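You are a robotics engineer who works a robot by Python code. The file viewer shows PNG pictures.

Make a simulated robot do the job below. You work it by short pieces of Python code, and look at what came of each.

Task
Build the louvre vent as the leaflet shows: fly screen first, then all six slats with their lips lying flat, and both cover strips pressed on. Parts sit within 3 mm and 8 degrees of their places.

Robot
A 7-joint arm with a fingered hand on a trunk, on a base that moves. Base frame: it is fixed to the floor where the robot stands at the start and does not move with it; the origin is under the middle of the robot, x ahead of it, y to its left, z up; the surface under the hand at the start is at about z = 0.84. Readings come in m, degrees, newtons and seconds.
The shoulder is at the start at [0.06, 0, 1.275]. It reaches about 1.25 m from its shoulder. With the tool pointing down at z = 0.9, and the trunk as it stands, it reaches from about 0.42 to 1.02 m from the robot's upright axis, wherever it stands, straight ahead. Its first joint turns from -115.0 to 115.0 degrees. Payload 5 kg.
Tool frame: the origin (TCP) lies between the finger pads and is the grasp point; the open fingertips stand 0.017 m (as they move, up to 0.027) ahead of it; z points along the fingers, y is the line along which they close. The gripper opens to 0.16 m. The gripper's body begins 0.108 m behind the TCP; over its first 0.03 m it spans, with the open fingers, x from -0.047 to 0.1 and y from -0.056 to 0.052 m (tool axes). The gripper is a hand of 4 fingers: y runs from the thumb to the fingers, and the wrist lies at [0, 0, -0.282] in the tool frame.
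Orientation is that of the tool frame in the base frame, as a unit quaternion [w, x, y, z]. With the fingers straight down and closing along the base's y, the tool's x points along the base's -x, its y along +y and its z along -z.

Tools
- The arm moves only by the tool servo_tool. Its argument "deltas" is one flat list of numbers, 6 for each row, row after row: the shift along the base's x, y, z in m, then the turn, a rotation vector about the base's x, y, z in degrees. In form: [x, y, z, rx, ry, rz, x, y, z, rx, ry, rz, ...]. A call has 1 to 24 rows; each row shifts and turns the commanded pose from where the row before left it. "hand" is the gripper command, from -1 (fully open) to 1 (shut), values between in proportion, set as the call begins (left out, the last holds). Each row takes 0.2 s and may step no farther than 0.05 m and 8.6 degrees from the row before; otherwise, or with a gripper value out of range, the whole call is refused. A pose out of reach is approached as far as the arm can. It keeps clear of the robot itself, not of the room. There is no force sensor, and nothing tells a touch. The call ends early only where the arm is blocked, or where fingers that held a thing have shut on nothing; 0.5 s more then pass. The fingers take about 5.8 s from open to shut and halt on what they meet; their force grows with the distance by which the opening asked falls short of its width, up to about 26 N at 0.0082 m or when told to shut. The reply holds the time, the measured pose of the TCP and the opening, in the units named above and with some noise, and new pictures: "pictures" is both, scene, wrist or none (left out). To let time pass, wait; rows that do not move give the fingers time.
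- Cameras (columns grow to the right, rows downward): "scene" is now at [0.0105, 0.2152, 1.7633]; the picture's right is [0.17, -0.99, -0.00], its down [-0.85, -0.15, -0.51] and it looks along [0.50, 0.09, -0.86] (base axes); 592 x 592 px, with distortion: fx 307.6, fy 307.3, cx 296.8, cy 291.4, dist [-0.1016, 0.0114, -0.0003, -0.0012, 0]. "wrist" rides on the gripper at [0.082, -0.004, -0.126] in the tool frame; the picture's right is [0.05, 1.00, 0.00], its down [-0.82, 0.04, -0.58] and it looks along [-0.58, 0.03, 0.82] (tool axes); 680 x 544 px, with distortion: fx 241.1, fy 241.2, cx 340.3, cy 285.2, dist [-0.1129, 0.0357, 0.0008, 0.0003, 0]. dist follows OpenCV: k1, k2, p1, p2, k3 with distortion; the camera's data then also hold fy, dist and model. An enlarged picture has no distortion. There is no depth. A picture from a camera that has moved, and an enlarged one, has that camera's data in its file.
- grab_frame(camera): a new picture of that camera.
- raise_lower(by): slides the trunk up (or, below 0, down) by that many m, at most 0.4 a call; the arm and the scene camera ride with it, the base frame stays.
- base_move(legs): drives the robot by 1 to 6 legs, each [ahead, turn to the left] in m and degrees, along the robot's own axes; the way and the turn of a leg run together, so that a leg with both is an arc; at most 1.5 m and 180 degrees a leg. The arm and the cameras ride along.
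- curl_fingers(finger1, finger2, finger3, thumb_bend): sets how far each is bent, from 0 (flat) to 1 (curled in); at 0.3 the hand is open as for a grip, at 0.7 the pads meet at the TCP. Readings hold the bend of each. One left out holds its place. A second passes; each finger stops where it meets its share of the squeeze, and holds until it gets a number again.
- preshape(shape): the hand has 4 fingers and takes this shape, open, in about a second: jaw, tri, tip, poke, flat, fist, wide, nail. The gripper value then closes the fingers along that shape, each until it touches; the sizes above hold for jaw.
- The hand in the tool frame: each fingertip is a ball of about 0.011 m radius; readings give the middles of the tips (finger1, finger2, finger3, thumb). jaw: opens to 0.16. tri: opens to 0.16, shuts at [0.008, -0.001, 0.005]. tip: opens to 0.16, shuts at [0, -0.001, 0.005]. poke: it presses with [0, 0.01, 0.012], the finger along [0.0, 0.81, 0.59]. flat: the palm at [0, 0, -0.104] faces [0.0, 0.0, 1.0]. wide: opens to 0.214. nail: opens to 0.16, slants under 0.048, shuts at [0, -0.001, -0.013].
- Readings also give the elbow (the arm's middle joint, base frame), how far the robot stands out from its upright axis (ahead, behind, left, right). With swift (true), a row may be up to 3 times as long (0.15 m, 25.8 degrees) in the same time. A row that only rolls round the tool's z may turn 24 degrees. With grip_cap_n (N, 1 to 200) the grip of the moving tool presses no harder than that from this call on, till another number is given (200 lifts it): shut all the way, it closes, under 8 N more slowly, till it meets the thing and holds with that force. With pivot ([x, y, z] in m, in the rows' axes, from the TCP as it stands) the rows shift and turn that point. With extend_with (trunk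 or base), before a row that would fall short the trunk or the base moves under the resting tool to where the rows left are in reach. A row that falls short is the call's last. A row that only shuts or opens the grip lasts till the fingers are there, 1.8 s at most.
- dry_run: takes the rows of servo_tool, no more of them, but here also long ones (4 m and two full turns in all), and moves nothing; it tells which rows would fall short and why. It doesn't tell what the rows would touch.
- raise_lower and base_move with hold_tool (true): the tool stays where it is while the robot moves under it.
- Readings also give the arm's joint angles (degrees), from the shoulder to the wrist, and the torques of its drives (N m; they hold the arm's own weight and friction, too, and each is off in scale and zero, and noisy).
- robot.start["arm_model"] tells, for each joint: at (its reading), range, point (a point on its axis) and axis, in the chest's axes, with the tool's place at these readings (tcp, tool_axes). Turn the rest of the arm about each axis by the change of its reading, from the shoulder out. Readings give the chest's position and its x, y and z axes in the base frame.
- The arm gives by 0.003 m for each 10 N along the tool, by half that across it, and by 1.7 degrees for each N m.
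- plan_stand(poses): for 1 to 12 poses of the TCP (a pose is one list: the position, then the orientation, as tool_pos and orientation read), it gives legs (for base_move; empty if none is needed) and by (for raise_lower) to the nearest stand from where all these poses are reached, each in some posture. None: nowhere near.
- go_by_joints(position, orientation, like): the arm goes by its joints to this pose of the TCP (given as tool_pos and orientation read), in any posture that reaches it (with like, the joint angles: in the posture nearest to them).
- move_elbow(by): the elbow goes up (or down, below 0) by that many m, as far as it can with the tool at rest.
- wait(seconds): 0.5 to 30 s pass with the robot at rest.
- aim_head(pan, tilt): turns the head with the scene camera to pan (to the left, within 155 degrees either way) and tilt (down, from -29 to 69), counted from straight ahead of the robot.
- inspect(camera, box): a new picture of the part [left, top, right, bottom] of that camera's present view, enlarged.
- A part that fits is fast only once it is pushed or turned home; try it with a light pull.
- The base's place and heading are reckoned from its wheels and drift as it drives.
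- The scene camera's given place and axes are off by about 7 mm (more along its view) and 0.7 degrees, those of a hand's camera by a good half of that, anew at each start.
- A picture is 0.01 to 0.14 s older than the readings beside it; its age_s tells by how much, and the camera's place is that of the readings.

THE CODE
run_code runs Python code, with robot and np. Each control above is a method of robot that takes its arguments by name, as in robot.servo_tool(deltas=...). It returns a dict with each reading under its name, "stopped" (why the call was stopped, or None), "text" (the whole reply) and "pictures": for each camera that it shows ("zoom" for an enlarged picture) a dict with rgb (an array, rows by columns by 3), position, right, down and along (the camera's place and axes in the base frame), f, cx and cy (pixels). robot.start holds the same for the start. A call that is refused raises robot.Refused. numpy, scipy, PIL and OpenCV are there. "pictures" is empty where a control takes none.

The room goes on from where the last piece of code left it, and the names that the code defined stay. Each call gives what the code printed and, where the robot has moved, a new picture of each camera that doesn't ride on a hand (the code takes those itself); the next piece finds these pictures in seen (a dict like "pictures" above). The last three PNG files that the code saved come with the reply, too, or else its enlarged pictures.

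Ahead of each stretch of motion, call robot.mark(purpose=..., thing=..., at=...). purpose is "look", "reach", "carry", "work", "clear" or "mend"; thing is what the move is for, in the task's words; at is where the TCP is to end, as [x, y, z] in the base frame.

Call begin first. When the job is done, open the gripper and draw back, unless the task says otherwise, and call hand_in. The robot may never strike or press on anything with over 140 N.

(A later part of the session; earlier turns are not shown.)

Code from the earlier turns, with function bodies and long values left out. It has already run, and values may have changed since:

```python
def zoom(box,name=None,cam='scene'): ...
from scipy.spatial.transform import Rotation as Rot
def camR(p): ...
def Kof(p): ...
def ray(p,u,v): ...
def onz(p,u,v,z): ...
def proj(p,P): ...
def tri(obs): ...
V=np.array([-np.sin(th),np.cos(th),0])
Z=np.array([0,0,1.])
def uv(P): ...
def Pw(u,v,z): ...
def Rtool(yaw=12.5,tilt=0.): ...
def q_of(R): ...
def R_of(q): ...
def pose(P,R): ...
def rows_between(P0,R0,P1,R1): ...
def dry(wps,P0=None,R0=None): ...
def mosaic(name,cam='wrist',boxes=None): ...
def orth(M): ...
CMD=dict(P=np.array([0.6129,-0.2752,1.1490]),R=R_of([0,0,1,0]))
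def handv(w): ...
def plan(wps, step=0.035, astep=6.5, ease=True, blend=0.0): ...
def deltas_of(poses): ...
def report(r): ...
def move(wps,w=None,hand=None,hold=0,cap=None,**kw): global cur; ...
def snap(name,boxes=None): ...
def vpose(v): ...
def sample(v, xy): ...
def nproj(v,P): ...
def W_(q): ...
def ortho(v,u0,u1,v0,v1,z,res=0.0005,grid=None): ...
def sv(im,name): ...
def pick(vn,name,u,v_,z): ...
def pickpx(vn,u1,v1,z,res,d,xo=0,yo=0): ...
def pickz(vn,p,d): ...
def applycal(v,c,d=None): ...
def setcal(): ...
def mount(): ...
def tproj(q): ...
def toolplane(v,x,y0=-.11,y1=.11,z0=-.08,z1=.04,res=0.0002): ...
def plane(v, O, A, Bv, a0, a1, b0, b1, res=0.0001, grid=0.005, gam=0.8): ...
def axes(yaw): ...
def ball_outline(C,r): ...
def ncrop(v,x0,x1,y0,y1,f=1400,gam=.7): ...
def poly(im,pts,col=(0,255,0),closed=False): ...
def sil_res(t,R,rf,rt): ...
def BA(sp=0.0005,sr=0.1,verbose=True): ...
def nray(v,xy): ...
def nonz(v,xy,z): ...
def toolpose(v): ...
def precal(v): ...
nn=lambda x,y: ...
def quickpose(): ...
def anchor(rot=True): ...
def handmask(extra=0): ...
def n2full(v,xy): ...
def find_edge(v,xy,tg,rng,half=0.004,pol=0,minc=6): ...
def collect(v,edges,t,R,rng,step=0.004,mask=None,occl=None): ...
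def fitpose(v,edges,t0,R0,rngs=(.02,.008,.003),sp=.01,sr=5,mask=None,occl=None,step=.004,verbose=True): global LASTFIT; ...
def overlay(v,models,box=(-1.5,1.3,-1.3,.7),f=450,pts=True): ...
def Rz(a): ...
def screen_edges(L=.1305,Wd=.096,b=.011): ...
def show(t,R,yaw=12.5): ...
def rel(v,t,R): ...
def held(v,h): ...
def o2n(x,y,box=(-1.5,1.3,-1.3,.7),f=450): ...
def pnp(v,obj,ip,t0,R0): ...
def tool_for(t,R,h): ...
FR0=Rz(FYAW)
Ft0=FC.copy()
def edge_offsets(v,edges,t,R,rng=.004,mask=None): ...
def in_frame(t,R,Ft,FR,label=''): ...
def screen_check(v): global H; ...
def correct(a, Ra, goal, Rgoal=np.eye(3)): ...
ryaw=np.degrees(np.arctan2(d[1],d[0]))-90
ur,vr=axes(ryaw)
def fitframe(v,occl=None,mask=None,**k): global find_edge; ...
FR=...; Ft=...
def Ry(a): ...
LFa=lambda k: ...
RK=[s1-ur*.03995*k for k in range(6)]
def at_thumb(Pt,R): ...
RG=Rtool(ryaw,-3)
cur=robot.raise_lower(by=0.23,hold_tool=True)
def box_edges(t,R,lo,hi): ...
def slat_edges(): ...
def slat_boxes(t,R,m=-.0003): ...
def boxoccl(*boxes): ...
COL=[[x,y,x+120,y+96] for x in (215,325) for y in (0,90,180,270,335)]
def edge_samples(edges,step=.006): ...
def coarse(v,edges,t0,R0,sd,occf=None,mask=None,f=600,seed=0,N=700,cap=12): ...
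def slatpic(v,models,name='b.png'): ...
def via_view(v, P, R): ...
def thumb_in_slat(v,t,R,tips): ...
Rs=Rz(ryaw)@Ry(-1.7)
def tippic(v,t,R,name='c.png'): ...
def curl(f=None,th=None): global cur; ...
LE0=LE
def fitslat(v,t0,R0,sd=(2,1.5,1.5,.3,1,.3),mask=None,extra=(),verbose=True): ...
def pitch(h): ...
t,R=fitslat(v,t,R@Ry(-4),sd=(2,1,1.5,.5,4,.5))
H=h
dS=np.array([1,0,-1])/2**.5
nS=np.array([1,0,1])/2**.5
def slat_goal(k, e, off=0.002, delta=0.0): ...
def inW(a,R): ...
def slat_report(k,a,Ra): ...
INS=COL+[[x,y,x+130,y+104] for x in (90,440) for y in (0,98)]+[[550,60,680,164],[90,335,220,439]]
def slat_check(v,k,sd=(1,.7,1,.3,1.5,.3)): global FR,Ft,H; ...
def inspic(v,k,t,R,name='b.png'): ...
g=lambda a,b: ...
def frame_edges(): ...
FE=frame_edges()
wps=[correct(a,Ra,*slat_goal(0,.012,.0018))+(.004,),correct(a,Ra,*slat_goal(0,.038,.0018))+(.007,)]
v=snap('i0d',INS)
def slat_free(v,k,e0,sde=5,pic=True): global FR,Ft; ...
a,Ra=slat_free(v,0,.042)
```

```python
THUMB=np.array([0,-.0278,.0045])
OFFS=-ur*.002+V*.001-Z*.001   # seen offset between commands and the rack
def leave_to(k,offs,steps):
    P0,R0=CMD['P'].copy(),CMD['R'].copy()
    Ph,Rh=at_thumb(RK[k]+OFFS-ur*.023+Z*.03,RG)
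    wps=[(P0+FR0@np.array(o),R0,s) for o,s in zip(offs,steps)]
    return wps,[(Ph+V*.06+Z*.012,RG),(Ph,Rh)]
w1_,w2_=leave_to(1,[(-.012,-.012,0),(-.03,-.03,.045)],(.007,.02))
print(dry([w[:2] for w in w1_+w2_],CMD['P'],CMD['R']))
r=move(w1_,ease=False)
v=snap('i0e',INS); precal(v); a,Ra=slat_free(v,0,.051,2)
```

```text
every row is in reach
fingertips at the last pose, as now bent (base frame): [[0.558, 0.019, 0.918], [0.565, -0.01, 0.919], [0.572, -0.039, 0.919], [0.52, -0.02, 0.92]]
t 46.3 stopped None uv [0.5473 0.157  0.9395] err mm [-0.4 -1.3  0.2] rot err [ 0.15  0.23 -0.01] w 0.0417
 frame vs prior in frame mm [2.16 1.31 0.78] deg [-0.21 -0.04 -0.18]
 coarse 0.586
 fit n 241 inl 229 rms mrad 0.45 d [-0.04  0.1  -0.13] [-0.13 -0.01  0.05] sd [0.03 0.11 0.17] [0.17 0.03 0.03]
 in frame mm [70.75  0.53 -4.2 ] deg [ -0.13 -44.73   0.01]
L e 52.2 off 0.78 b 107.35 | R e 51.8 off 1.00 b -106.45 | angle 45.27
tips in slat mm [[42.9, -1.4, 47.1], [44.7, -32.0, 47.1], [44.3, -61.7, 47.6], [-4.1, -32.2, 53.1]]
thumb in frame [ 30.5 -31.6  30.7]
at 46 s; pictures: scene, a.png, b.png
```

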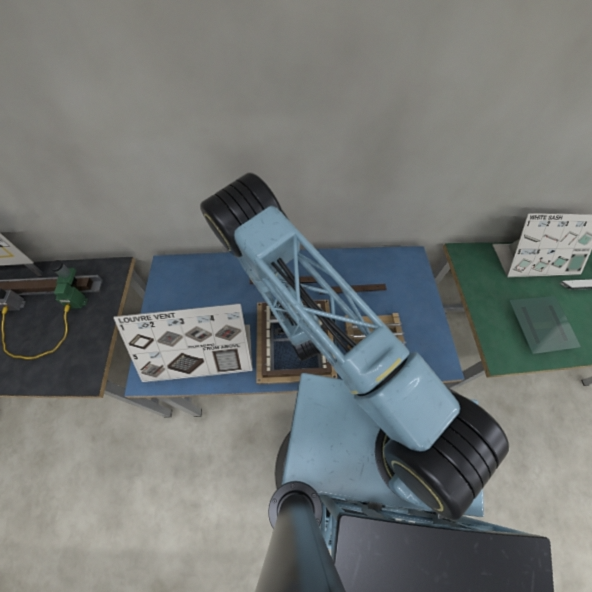

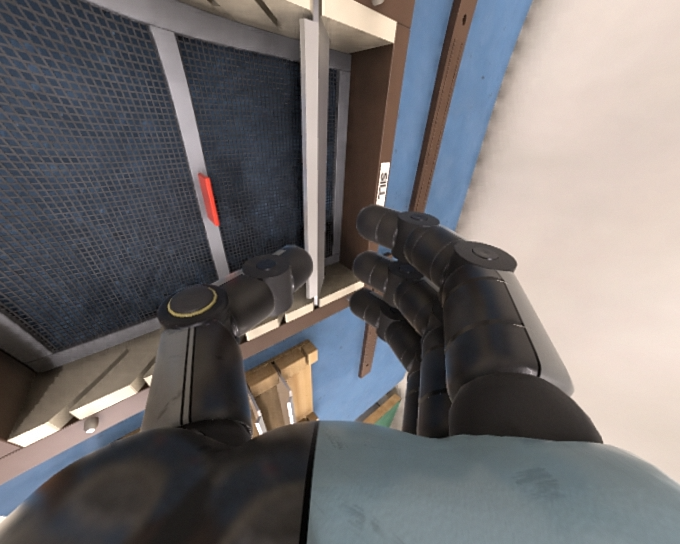

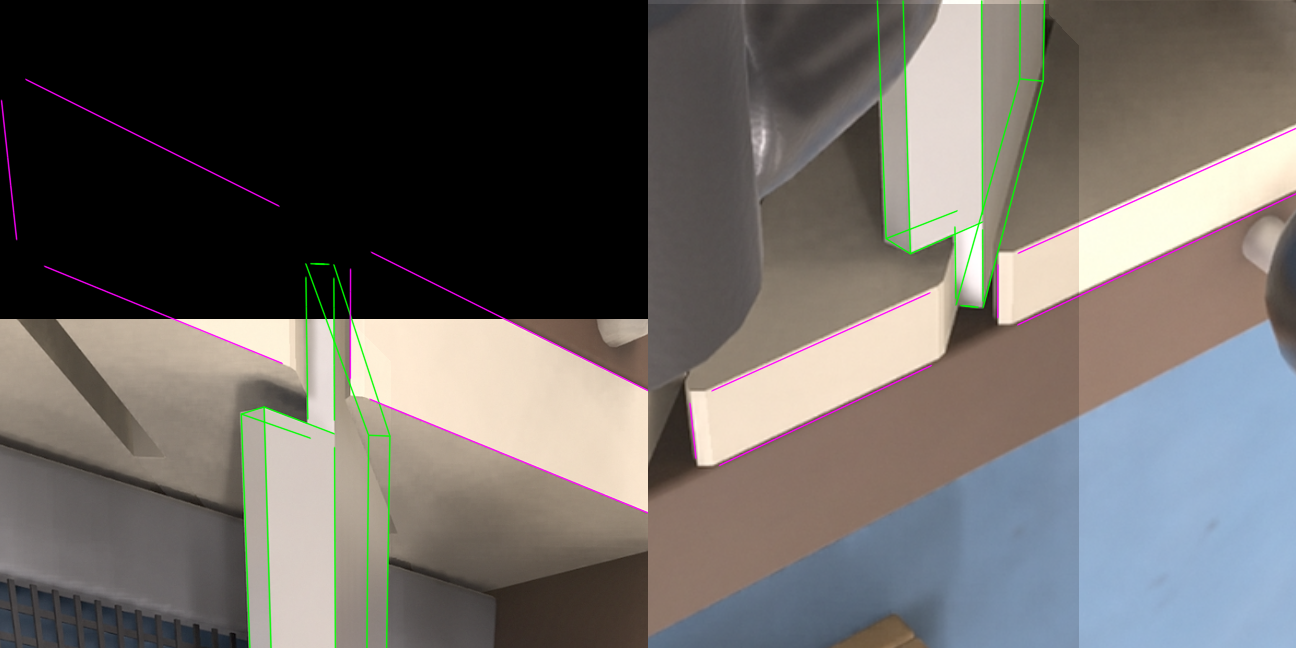

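```python
Ft0=Ft0+FR0@[.0015,.0006,-.0003]; FYAW=12.77; FR0=Rz(FYAW)
RKo=np.zeros(3)
def hover(k):
    global v,t,R
    Ph,Rh=at_thumb(RK[k]+OFFS-ur*.023+Z*.03,RG)
    robot.mark(purpose='reach',thing='slat',at=[float(x) for x in at_thumb(RK[k]-ur*.018-Z*.006,RG)[0]])
    r=move([(Ph+V*.06+Z*.012,RG),(Ph,Rh)],step=.04,blend=.8); print(r['joint angles'],r['fingertips'])
    v=snap('g%d'%k,COL); precal(v); t,R=fitslat(v,RK[k]+RKo,Rs,sd=(2,1.5,1.2,.3,.5,.3)); a,Ra=in_frame(t,R,RK[k],Rz(ryaw),'slat vs prior'); slatpic(v,[(LE0,t,R,(0,255,0))])
    inl=(np.abs(LASTFIT[1])<.0012).sum()
    return inl>215 and np.abs(a).max()<.004
def enter(k,end=(-.018,0,-.006)):
    global v,t,R
    wps=[via_view(v,*at_thumb(t+Rs@np.array(q),RG))+(st,) for q,st in (([-.0222,0,.003],.012),(end,.005))]
    r=move(wps,ease=False)
    v=snap('g%db'%k,COL); precal(v); t,R=fitslat(v,t,R,sd=(1.5,1,1,.3,.5,.3)); q=thumb_in_slat(v,t,R,cur['fingertips']); slatpic(v,[(LE0,t,R,(0,255,0))]); tippic(v,t,R)
    return q
if hover(1): q=enter(1)
```

```text
t 48.8 stopped None uv [ 0.5307 -0.1306  0.9234] err mm [-1.1  0.7  1.4] rot err [-0.08 -0.14 -0.06] w 0.0414
[0.9, 66.2, -0.2, 115.8, -29.6, 1.1, 15.7] [[0.0306, 0.0199, 0.0062], [0.0003, 0.0198, 0.0055], [-0.0303, 0.0199, 0.006], [0.0003, -0.0271, 0.0037]]
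 coarse 0.614
 fit n 283 inl 281 rms mrad 0.49 d [ 0.01 -0.05  0.  ] [ 0.01 -0.03 -0.  ] sd [0.01 0.02 0.09] [0.05 0.02 0.01]
slat vs prior in frame mm [-1.23  0.84 -0.68] deg [ 0.05 -1.65 -0.14]
t 50.1 stopped None uv [ 0.5394 -0.1329  0.8866] err mm [ 0.5 -0.1  1.2] rot err [-0.15 -0.05 -0.06] w 0.0414
 coarse 0.603
 fit n 283 inl 259 rms mrad 0.48 d [ 0.03 -0.04  0.11] [0.05 0.12 0.03] sd [0.01 0.02 0.05] [0.03 0.02 0.01]
tips in slat mm [[29.7, 29.9, -11.1], [29.6, -0.4, -10.3], [29.7, -31.0, -10.7], [-17.0, -0.4, -4.7]]
at 50 s; pictures: scene, a.png, b.png, c.png
```

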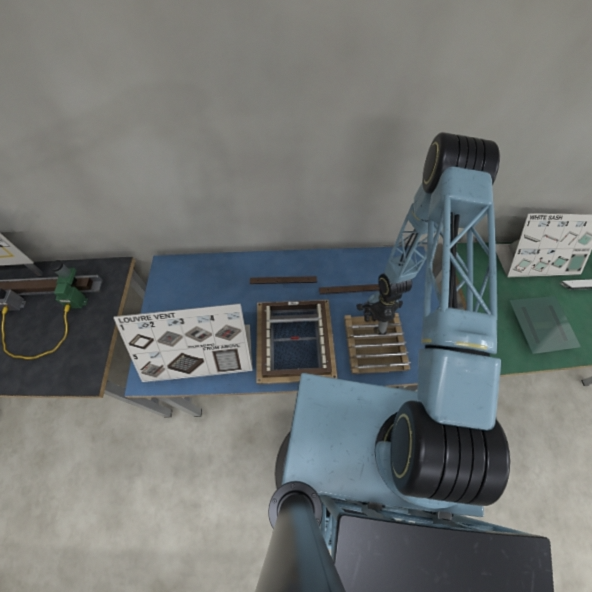

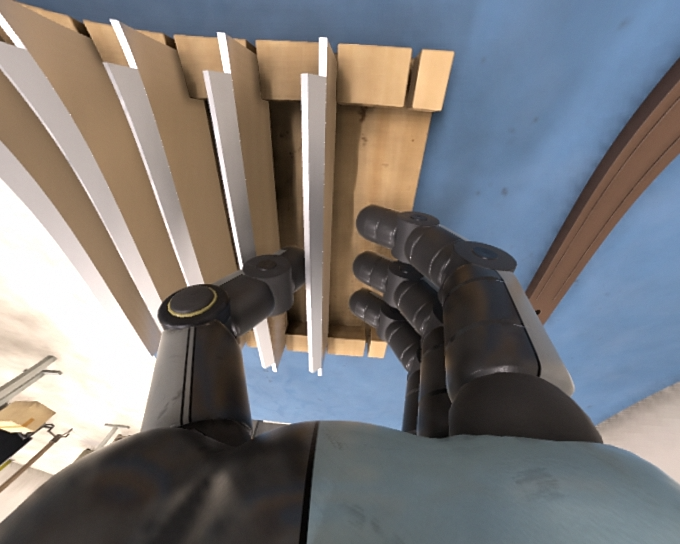

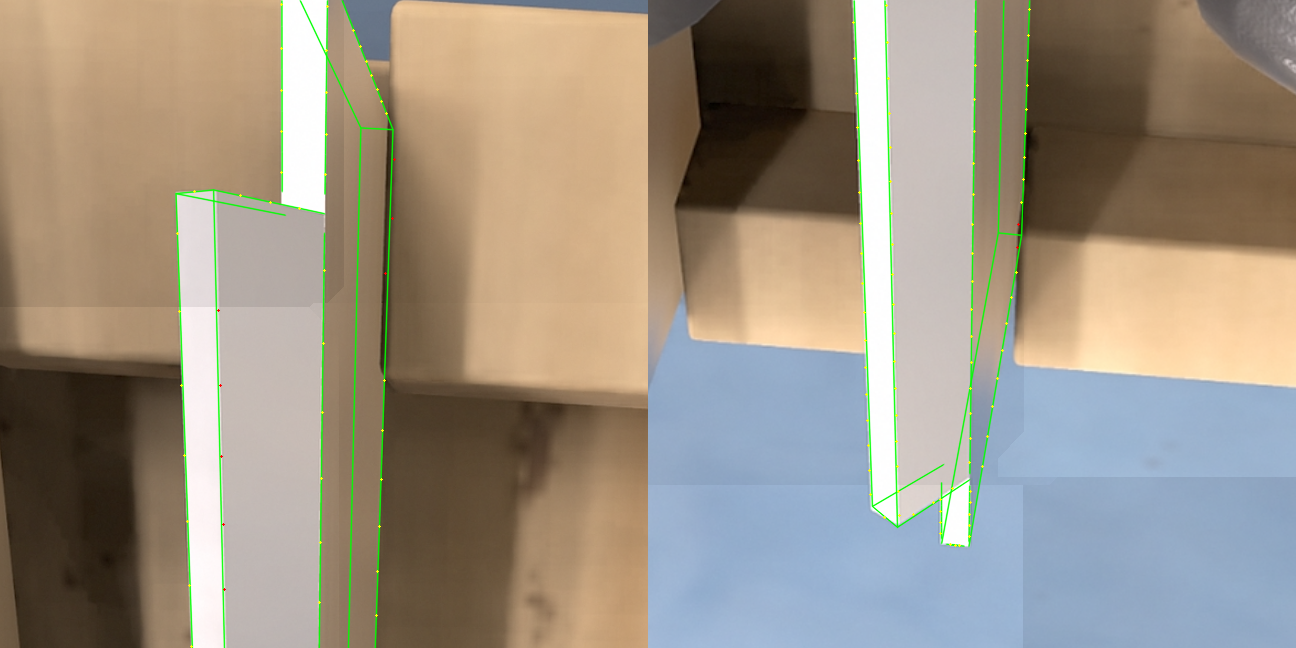

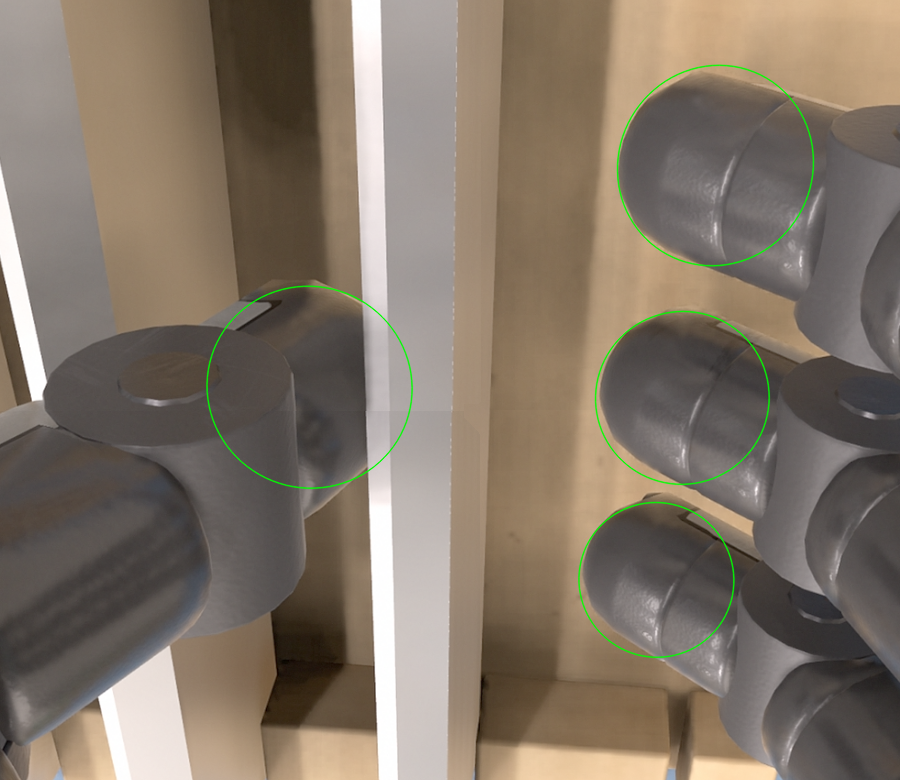

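```python
def pinch(k,th=.662):
    global v,t,R,H
    curl(.80,th)
    v=snap('g%dc'%k,COL); precal(v); t,R=fitslat(v,t+ur*.001+Z*.001,Rz(ryaw),sd=(2,1,1.5,.4,2,.4)); in_frame(t,R,RK[k],Rz(ryaw),'slat vs prior'); q=thumb_in_slat(v,t,R,cur['fingertips']); slatpic(v,[(LE0,t,R,(0,255,0))]); tippic(v,t,R)
    H=rel(v,t,R); print(H[0],pitch(H)); return q
def lift(k):
    global v,t,R,H
    robot.mark(purpose='carry',thing='slat',at=[float(x) for x in Ft0+FR0@[LFa(k)+.005,0,.015]])
    r=move([(CMD['P']+Z*.03+ur*.002,CMD['R'],.01),(CMD['P']+Z*.068+ur*.003+V*.008,CMD['R'],.02)]); print(cur['fingertips'])
    v=snap('g%dd'%k,COL); precal(v)
    t,R=held(v,H); t,R=fitslat(v,t-ur*.003+Z*.002,R@Ry(-2),sd=(2,1,1.5,.5,3,.5)); q=thumb_in_slat(v,t,R,cur['fingertips']); slatpic(v,[(LE0,t,R,(0,255,0))]); tippic(v,t,R); H=rel(v,t,R); print(H[0],pitch(H))
    return q
q=pinch(1)
if q[:3,2].mean()<-.002: q=lift(1)
```

```text
t 51.4 stopped None uv [ 0.5394 -0.1328  0.8863] err mm [0.5 0.  0.9] rot err [-0.15 -0.05 -0.06] w 0.0242
[0.75, 0.75, 0.75, 0.65] [[0.0304, 0.0016, -0.0032], [0.0, 0.0004, -0.0029], [-0.0307, 0.0007, -0.0022], [-0.0007, -0.0229, 0.0045]]
 coarse 0.582
 fit n 266 inl 249 rms mrad 0.48 d [-0.03 -0.04  0.06] [ 0.01 -0.07 -0.02] sd [0.01 0.02 0.05] [0.03 0.02 0.01]
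slat vs prior in frame mm [ 1.04  1.19 -0.15] deg [ 0.07  2.1  -0.03]
tips in slat mm [[10.6, 29.8, -0.5], [9.4, -0.6, -0.7], [9.6, -31.3, -1.3], [-14.0, -1.4, -7.7]]
[ 0.0006 -0.009  -0.0035] 0.873029726186784
at 51 s; pictures: scene, a.png, b.png, c.png
```

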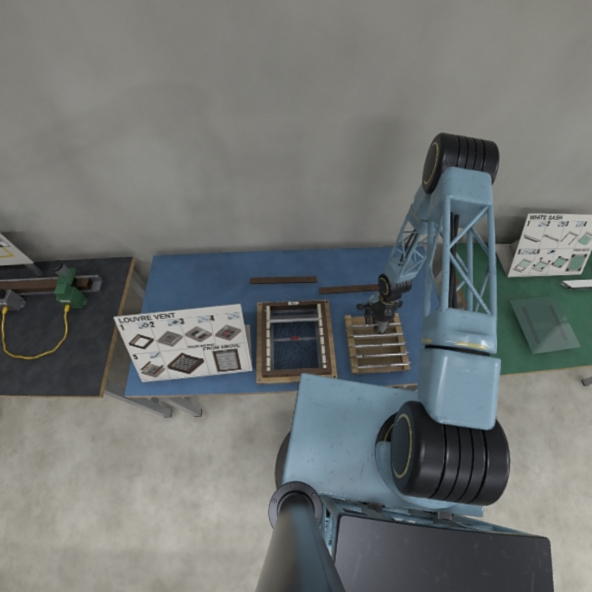

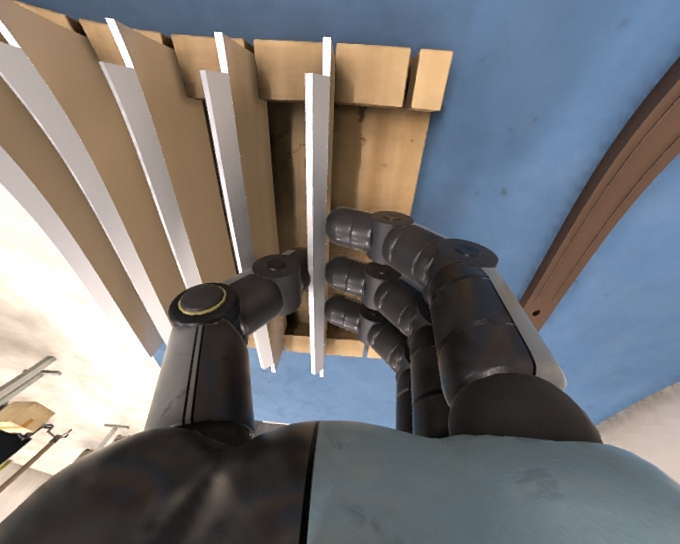

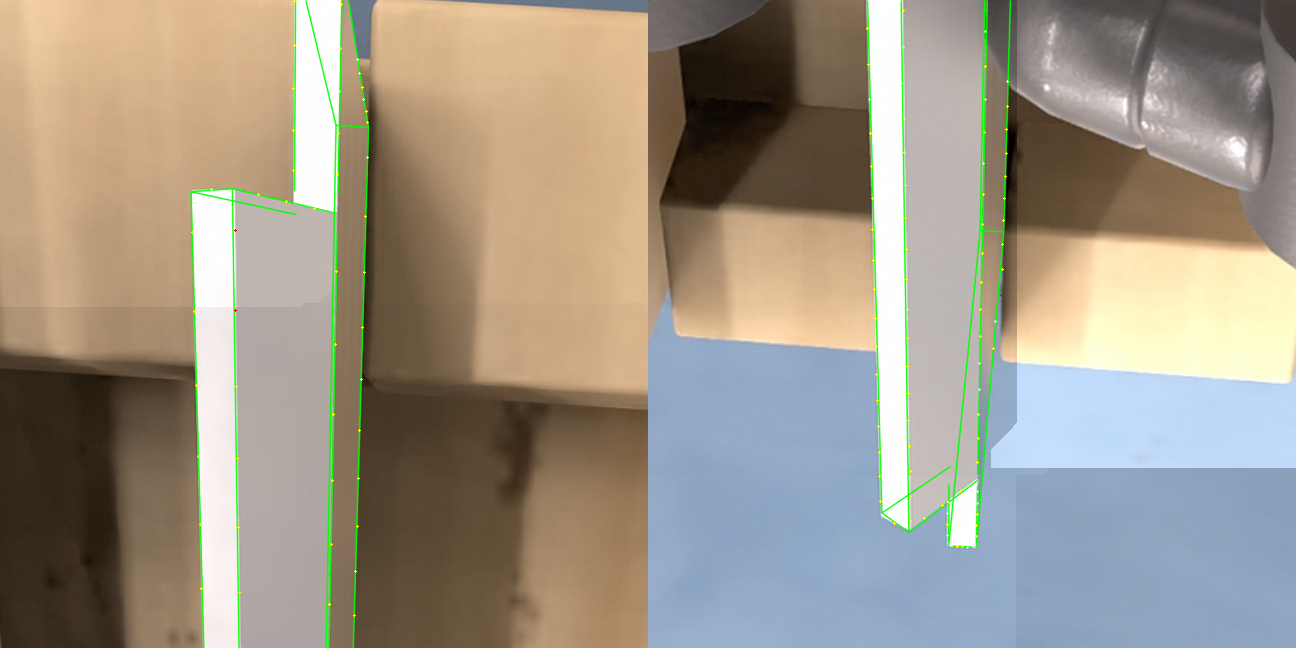

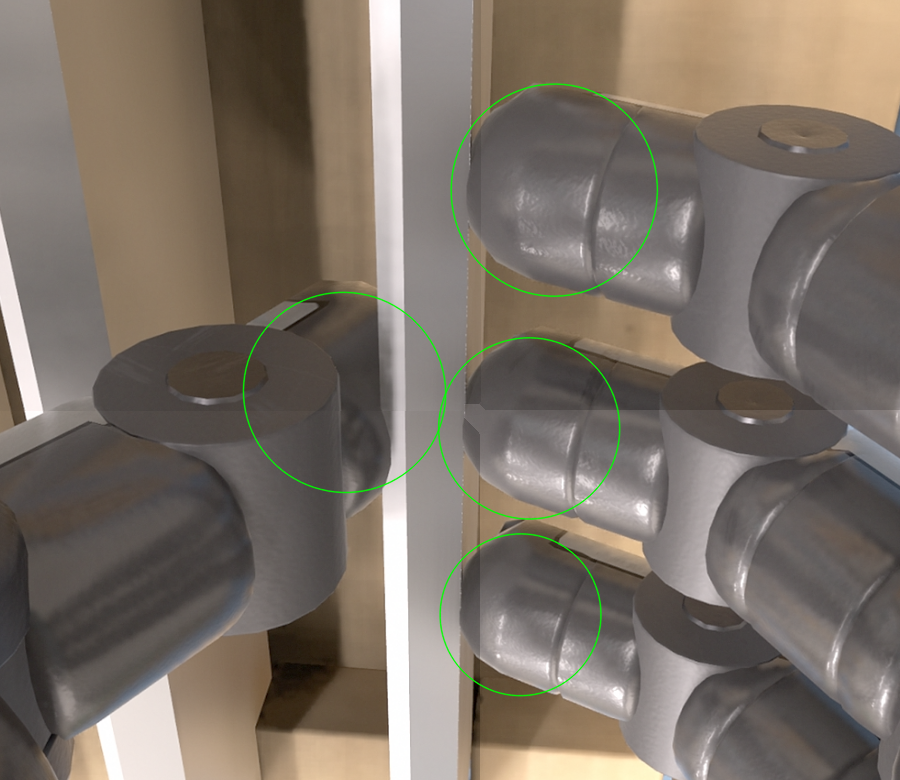

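```python
robot.mark(purpose='carry',thing='slat',at=[float(x) for x in Ft0+FR0@[LFa(1)+.005,0,.015]])
r=move([(CMD['P']+Z*.015+ur*.001,CMD['R'],.005)],ease=False); print(cur['fingertips'])
def inhand(name,sd=(2,1,1.5,.5,3,.5),dt=0,dp=0):
    global v,t,R,H
    v=snap(name,COL); precal(v)
    t,R=held(v,H); t,R=fitslat(v,t+dt,R@Ry(dp),sd=sd); q=thumb_in_slat(v,t,R,cur['fingertips']); slatpic(v,[(LE0,t,R,(0,255,0))]); tippic(v,t,R); H=rel(v,t,R); print(H[0],pitch(H)); return q
q=inhand('g1d',dt=-ur*.002+Z*.001,dp=-2)
```

```text
t 52.6 stopped None uv [ 0.54   -0.1319  0.9006] err mm [0.  0.9 0.2] rot err [-0.08 -0.14 -0.06] w 0.0238
[[0.0301, -0.002, -0.0057], [-0.0009, -0.0034, -0.0045], [-0.0301, -0.0034, -0.0052], [-0.0005, -0.0235, 0.0043]]
 coarse 0.554
 fit n 269 inl 244 rms mrad 0.5 d [ 0.   -0.06  0.19] [ 0.09 -0.15  0.01] sd [0.01 0.02 0.04] [0.03 0.03 0.01]
tips in slat mm [[11.4, 29.5, -2.8], [10.0, -1.5, -3.9], [10.1, -30.7, -3.2], [-10.7, -1.2, -11.2]]
[ 0.0006 -0.0136 -0.0077] 3.9887848641361803
at 53 s; pictures: scene, a.png, b.png, c.png
```

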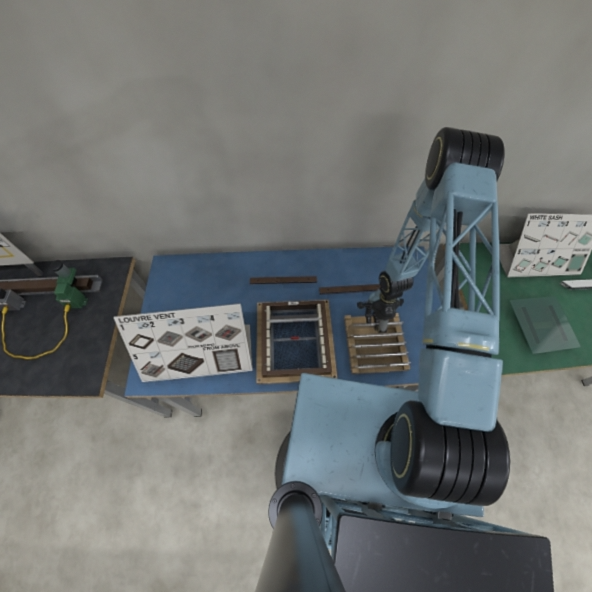

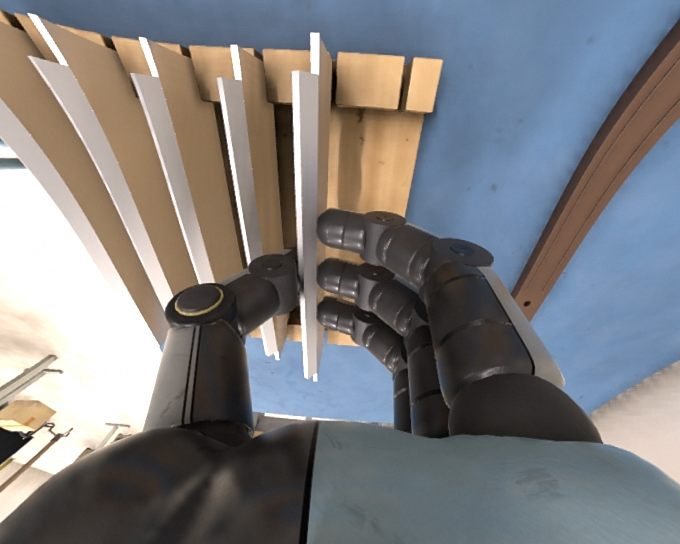

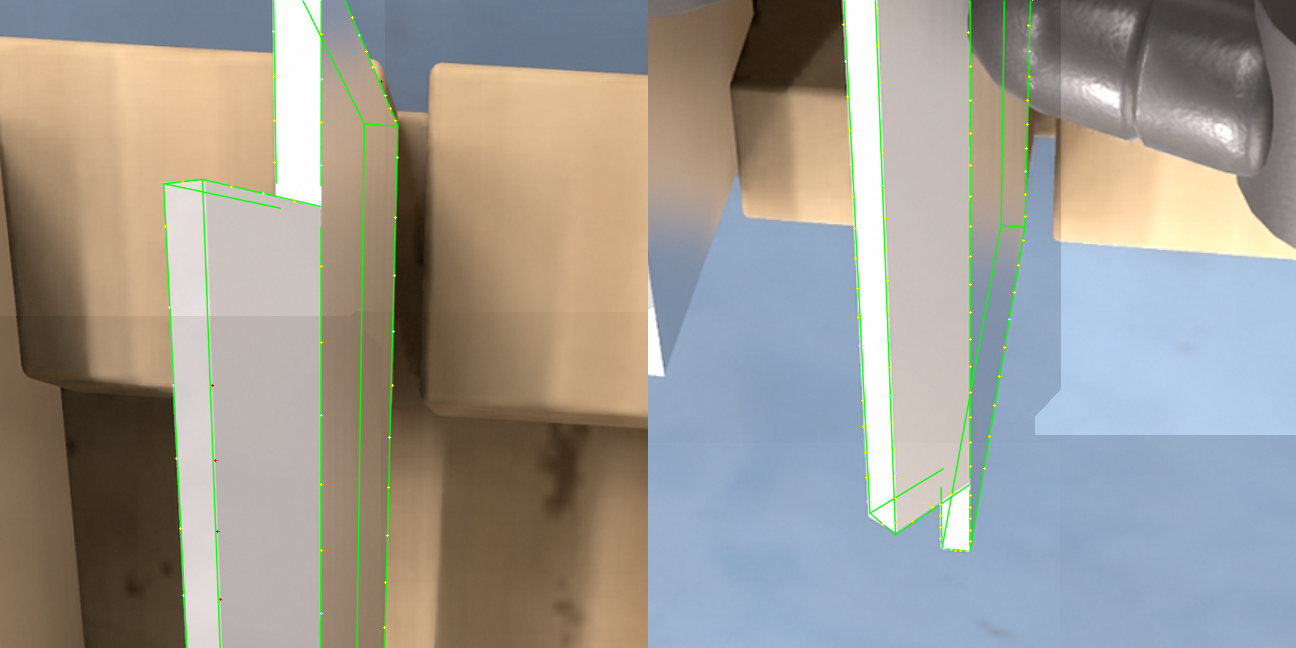

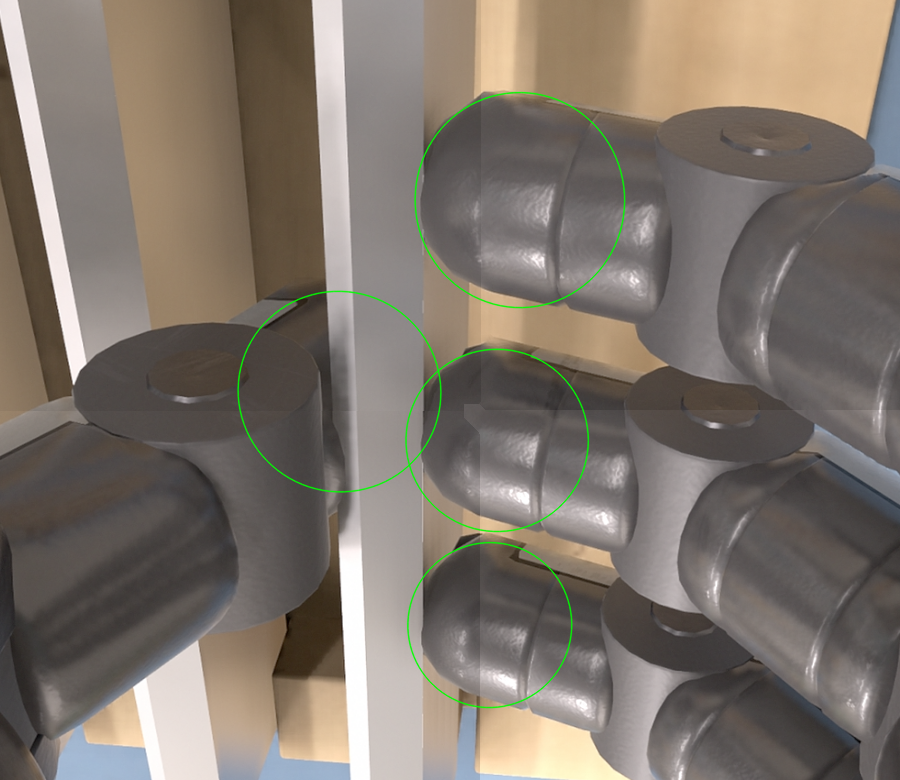

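```python
def carry(k,up,delta=0.,e=-.008,off=.003):
    global v
    wps=[(CMD['P']+Z*up+ur*.002+V*.003,CMD['R'],.018),tool_for(*inW(*slat_goal(k,-.035,off+.001,delta)),H),tool_for(*inW(*slat_goal(k,e,off,delta)),H)+(.015,)]
    d=dry([w[:2] for w in wps],CMD['P'],CMD['R']); print(d.split('\n')[0]); assert d.startswith('every')
    r=move(wps,step=.035,astep=5,blend=.6); print(cur['fingertips'],cur['joint angles'],uv(np.array(cur['elbow'])))
    v=snap('i%d'%k,INS); precal(v)
    return slat_check(v,k,sd=(2,1,1.5,.4,2,.4))
a,Ra=carry(1,.052)
```

```text
every row is in reach
t 56.1 stopped None uv [0.5068 0.1897 0.9313] err mm [-0.5  2.4  1.5] rot err [ 0.   -0.13 -0.11] w 0.0235
[[0.0301, -0.002, -0.0057], [-0.0009, -0.0034, -0.0045], [-0.0301, -0.0034, -0.0052], [-0.0005, -0.0235, 0.0043]] [-52.4, 76.9, -2.1, 129.5, 25.9, -62.5, 20.1] [0.4378 0.3049 1.5798]
 coarse 0.557
 fit n 266 inl 241 rms mrad 0.4 d [ 0.03 -0.08  0.18] [ 0.13 -0.06  0.  ] sd [0.01 0.02 0.04] [0.03 0.02 0.01]
H [ 0.0006 -0.0134 -0.0077] 3.757232167346842
tips in slat mm [[11.1, 29.5, -2.8], [9.7, -1.5, -3.9], [9.9, -30.7, -3.2], [-10.9, -1.2, -11.3]]
 fit n 151 inl 144 rms mrad 0.26 d [ 0.04  0.03 -0.04] [-0.04 -0.02 -0.02] sd [0.04 0.01 0.04] [0.02 0.03 0.01]
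 frame vs prior in frame mm [-0.42 -0.75  0.96] deg [-0.1  -0.01  0.02]
 in frame mm [-7.62  1.27 40.13] deg [  0.12 -44.81  -0.2 ]
L e -8.7 off 3.40 b 108.19 | R e -8.6 off 2.57 b -105.61 | angle 45.19
thumb in frame [-7.4  0.1 24.4]
at 56 s; pictures: scene, a.png, b.png
```

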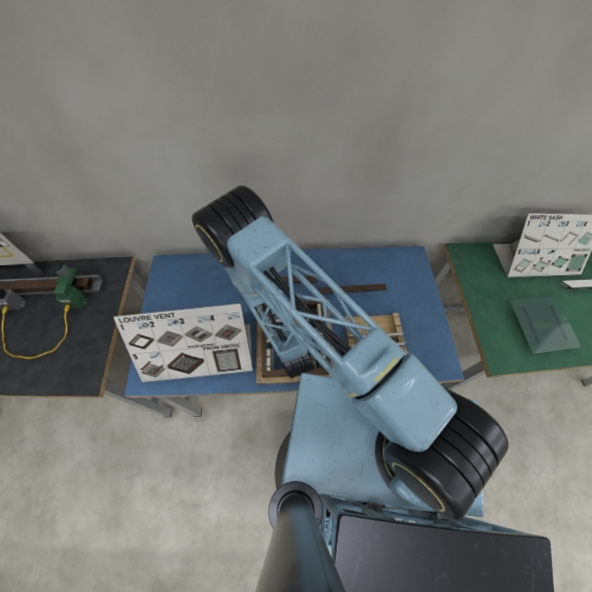

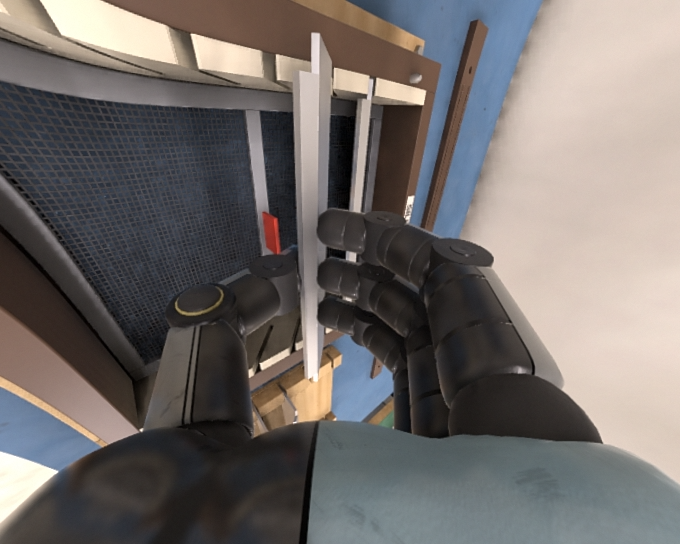

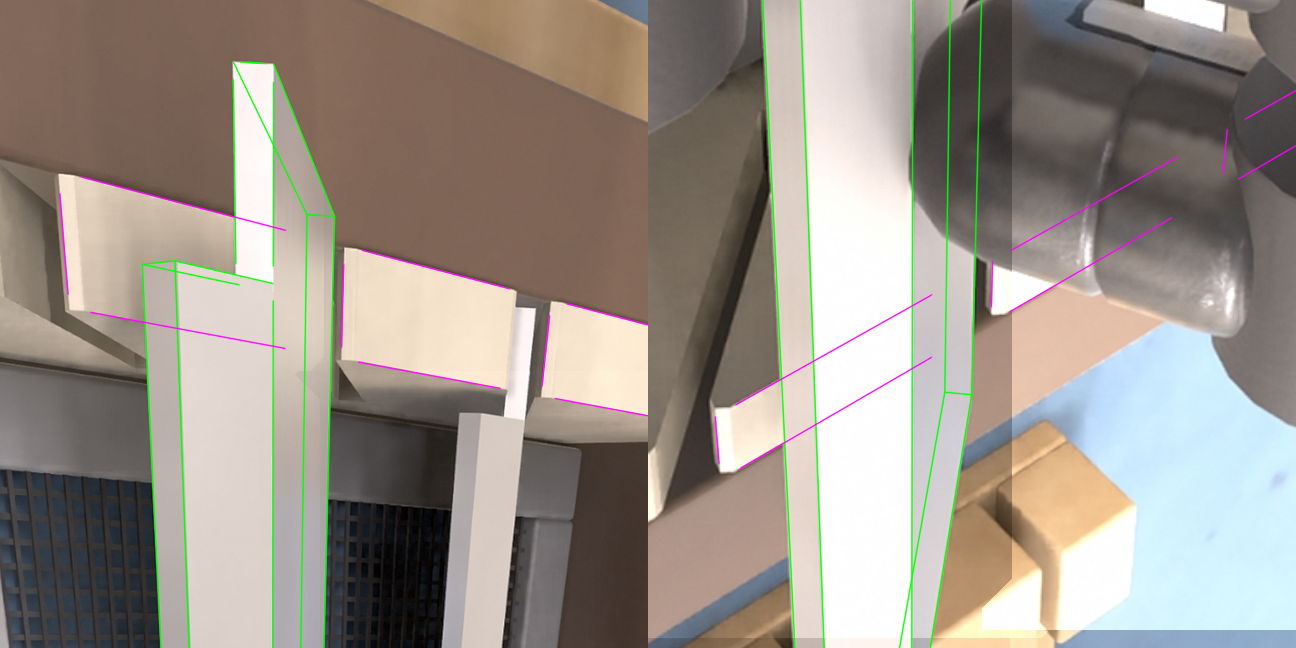

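```python
def ends_of(k,a,Ra):
    p=np.array([a+Ra@[0,s*.1069,-.045]-np.array([LFa(k),0,0]) for s in (1,-1)]); return p@dS,p@nS,p[:,1].mean()
def mouth(k,a,Ra,delta=0.):
    global v
    r=move([correct(a,Ra,*slat_goal(k,-.004,.002,delta))+(.005,),correct(a,Ra,*slat_goal(k,.003,.0018,delta))+(.004,)],ease=False)
    v=snap('i%db'%k,INS); precal(v); a,Ra=slat_check(v,k); e,off,b=ends_of(k,a,Ra)
    return a,Ra,(off.max()<.003 and off.min()>.0005 and abs(b)<.0011 and e.min()>.001)
def slide(k,a,Ra,e):
    global v
    r=move([correct(a,Ra,*slat_goal(k,.011,.0018))+(.004,),correct(a,Ra,*slat_goal(k,e,.002))+(.007,)],ease=False); print(cur['fingertips'])
    v=snap('i%dc'%k,INS); precal(v); return slat_check(v,k)
a,Ra,ok=mouth(1,a,Ra)
if ok: a,Ra=slide(1,a,Ra,.033)
```

```text
t 57.1 stopped None uv [0.514  0.1848 0.9205] err mm [-0.6 -1.3 -0.2] rot err [-0.21  0.08 -0.13] w 0.0235
 coarse 0.572
 fit n 265 inl 242 rms mrad 0.43 d [-0.    0.01  0.  ] [-0.06 -0.09  0.03] sd [0.01 0.02 0.04] [0.03 0.02 0.01]
H [ 0.0007 -0.0134 -0.0078] 4.344760921427803
tips in slat mm [[11.2, 29.4, -2.8], [9.7, -1.6, -4.1], [9.7, -30.8, -3.5], [-11.0, -1.1, -11.3]]
 fit n 138 inl 129 rms mrad 0.26 d [ 0.15  0.11 -0.18] [-0.11 -0.11 -0.04] sd [0.03 0.01 0.04] [0.02 0.04 0.01]
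 frame vs prior in frame mm [ 0.51  0.21 -0.11] deg [-0.16 -0.09 -0.07]
 in frame mm [-0.63 -0.87 30.86] deg [ -0.75 -45.42   0.1 ]
L e 4.1 off 1.17 b 105.52 | R e 1.7 off 2.54 b -108.26 | angle 44.57
thumb in frame [-0.3 -2.2 15.1]
at 57 s; pictures: scene, a.png, b.png
```

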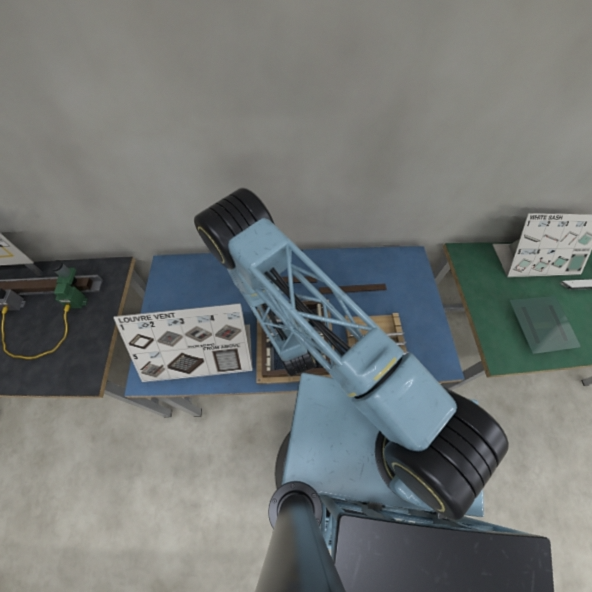

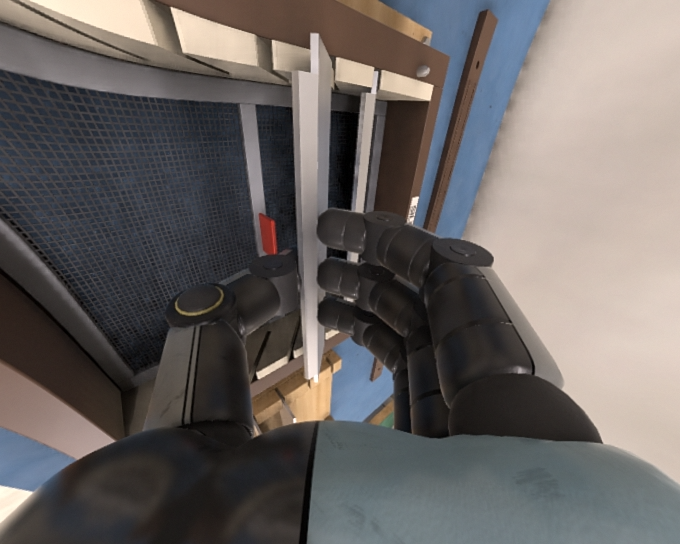

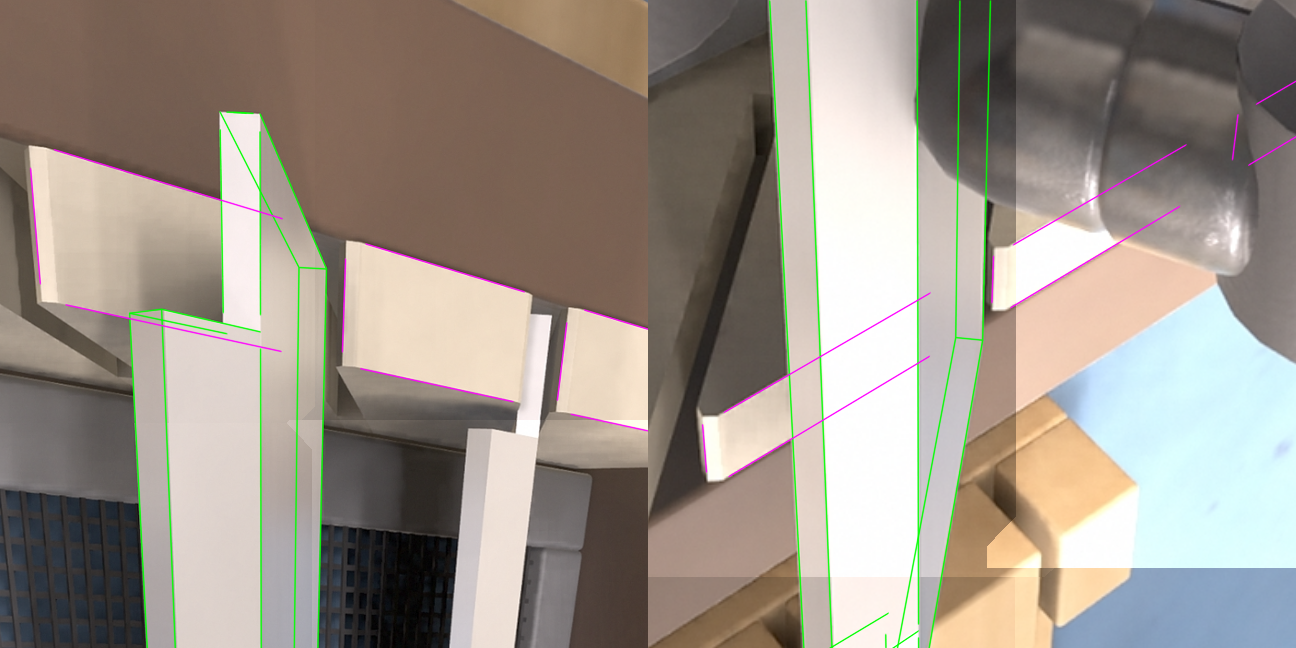

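```python
def partial(a,Ra,g,Rg,fr=.5):
    # full correction of the place, a share of the turn
    Ra2=Rg@Rot.from_rotvec(Rot.from_matrix(Rg.T@Ra).as_rotvec()*fr).as_matrix()
    return correct(a+(Ra-Ra2)@[0,0,-.045],Ra2,g,Rg)
r=move([partial(a,Ra,*slat_goal(1,.003,.002))+(.004,)],ease=False)
v=snap('i1b2',INS); precal(v); a,Ra=slat_check(v,1)
```

```text
t 57.8 stopped None uv [0.5143 0.1877 0.9215] err mm [-0.5  0.5  0.7] rot err [-0.16  0.01 -0.33] w 0.0235
 coarse 0.575
 fit n 265 inl 240 rms mrad 0.38 d [ 0.04 -0.1   0.23] [ 0.19  0.04 -0.01] sd [0.01 0.02 0.04] [0.03 0.02 0.01]
H [ 0.0007 -0.0134 -0.0078] 3.8071498946641644
tips in slat mm [[11.1, 29.5, -2.8], [9.7, -1.5, -3.9], [9.9, -30.7, -3.2], [-10.9, -1.2, -11.4]]
 fit n 140 inl 133 rms mrad 0.24 d [ 0.12  0.08 -0.16] [-0.08 -0.07 -0.03] sd [0.04 0.02 0.04] [0.02 0.04 0.01]
 frame vs prior in frame mm [-0.55 -0.41 -0.75] deg [-0.12 -0.02  0.03]
 in frame mm [ 0.08 -0.01 31.28] deg [  0.04 -44.88  -0.2 ]
L e 3.2 off 2.60 b 106.86 | R e 3.0 off 1.87 b -106.94 | angle 45.12
thumb in frame [ 0.4 -1.2 15.5]
at 58 s; pictures: scene, a.png, b.png
```

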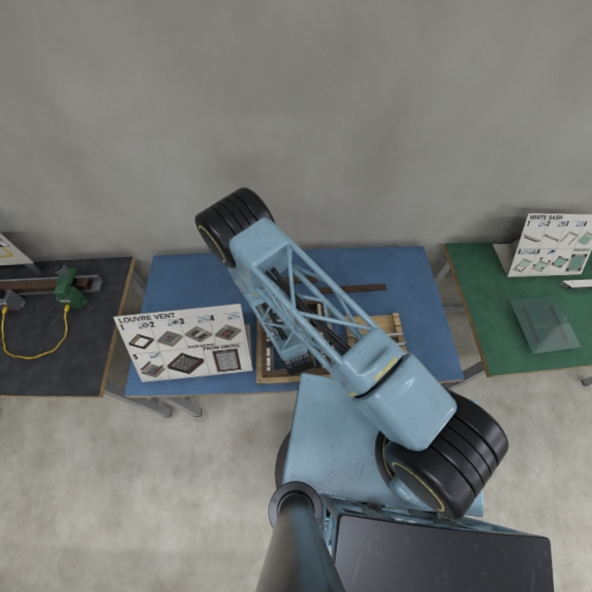

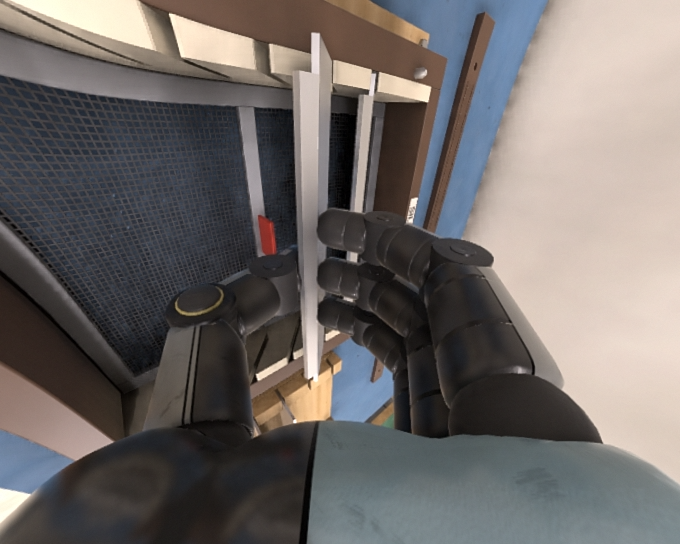

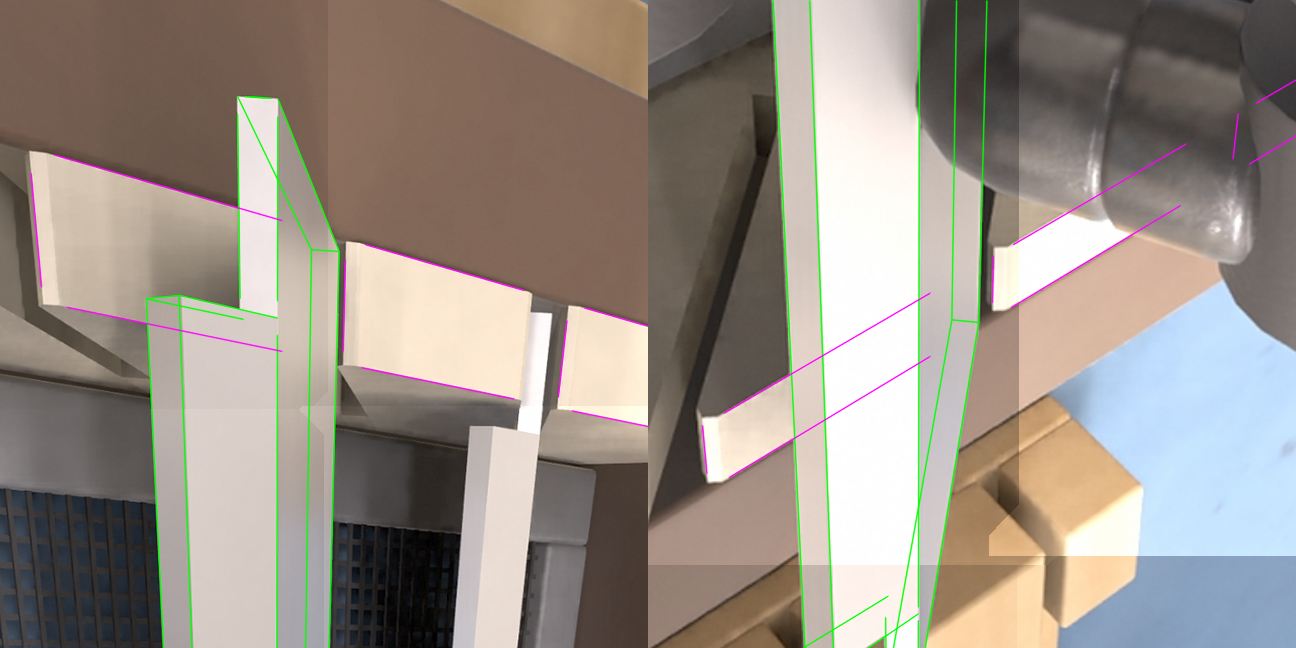

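```python
def slide(k,a,Ra,e):
    global v
    r=move([partial(a,Ra,*slat_goal(k,.0065,.0013))+(.004,),partial(a,Ra,*slat_goal(k,.012,.0017))+(.005,),partial(a,Ra,*slat_goal(k,e,.002))+(.007,)],ease=False); print(cur['fingertips'])
    v=snap('i%dc'%k,INS); precal(v); return slat_check(v,k)
a,Ra=slide(1,a,Ra,.033)
e,off,b=ends_of(1,a,Ra)
def release(k,e0):
    global v
    robot.mark(purpose='clear',thing='slat',at=[float(x) for x in CMD['P']+FR0@[-.03,-.02,.04]])
    curl(.65,.637)
    v=snap('i%dd'%k,INS); precal(v); return slat_free(v,k,e0)
if e.min()>.029 and off.max()<.003: a,Ra=release(1,.044)
```

```text
t 59.3 stopped None uv [0.5357 0.186  0.9003] err mm [-0.1 -1.4  0.9] rot err [-0.1   0.06 -0.42] w 0.0235
[[0.0301, -0.002, -0.0057], [-0.0009, -0.0034, -0.0045], [-0.0301, -0.0034, -0.0052], [-0.0005, -0.0235, 0.0043]]
 coarse 0.561
 fit n 251 inl 226 rms mrad 0.39 d [ 0.01 -0.03  0.1 ] [ 0.02 -0.16  0.03] sd [0.01 0.02 0.04] [0.03 0.03 0.01]
H [ 0.0007 -0.0134 -0.0078] 3.605578192101842
tips in slat mm [[11.2, 29.4, -2.8], [9.7, -1.6, -3.9], [9.8, -30.8, -3.2], [-10.9, -1.2, -11.4]]
 fit n 135 inl 133 rms mrad 0.33 d [ 0.06  0.1  -0.12] [-0.06 -0.05 -0.03] sd [0.04 0.02 0.05] [0.02 0.03 0.01]
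 frame vs prior in frame mm [-1.59 -0.62 -0.56] deg [-0.04 -0.07 -0.03]
 in frame mm [21.48 -0.86 10.09] deg [ -0.03 -44.75  -0.01]
L e 33.3 off 2.27 b 106.01 | R e 33.1 off 2.27 b -107.79 | angle 45.25
thumb in frame [21.8 -2.  -5.7]
t 60.5 stopped None uv [0.5341 0.1867 0.9005] err mm [-1.7 -0.6  1.1] rot err [-0.14  0.17 -0.53] w 0.0412
[0.67, 0.67, 0.67, 0.63] [[0.0301, 0.0178, 0.004], [0.0001, 0.0181, 0.0038], [-0.0302, 0.0166, 0.0043], [-0.0003, -0.0285, 0.0053]]
 frame vs prior in frame mm [-0.63  0.69  0.32] deg [-0.2   0.04  0.01]
 coarse 0.593
 fit n 259 inl 246 rms mrad 0.38 d [-0.01 -0.06  0.17] [ 0.09  0.01 -0.01] sd [0.01 0.02 0.06] [0.04 0.02 0.01]
 in frame mm [34.18 -0.71 -2.64] deg [  0.23 -43.2    0.08]
L e 50.7 off 1.07 b 106.37 | R e 51.6 off 0.99 b -107.42 | angle 46.80
tips in slat mm [[28.9, 29.6, 5.7], [29.2, -0.4, 6.0], [27.7, -30.7, 5.7], [-17.4, -0.8, 6.3]]
thumb in frame [ 17.2  -1.5 -10. ]
at 60 s; pictures: scene, a.png, b.png
```

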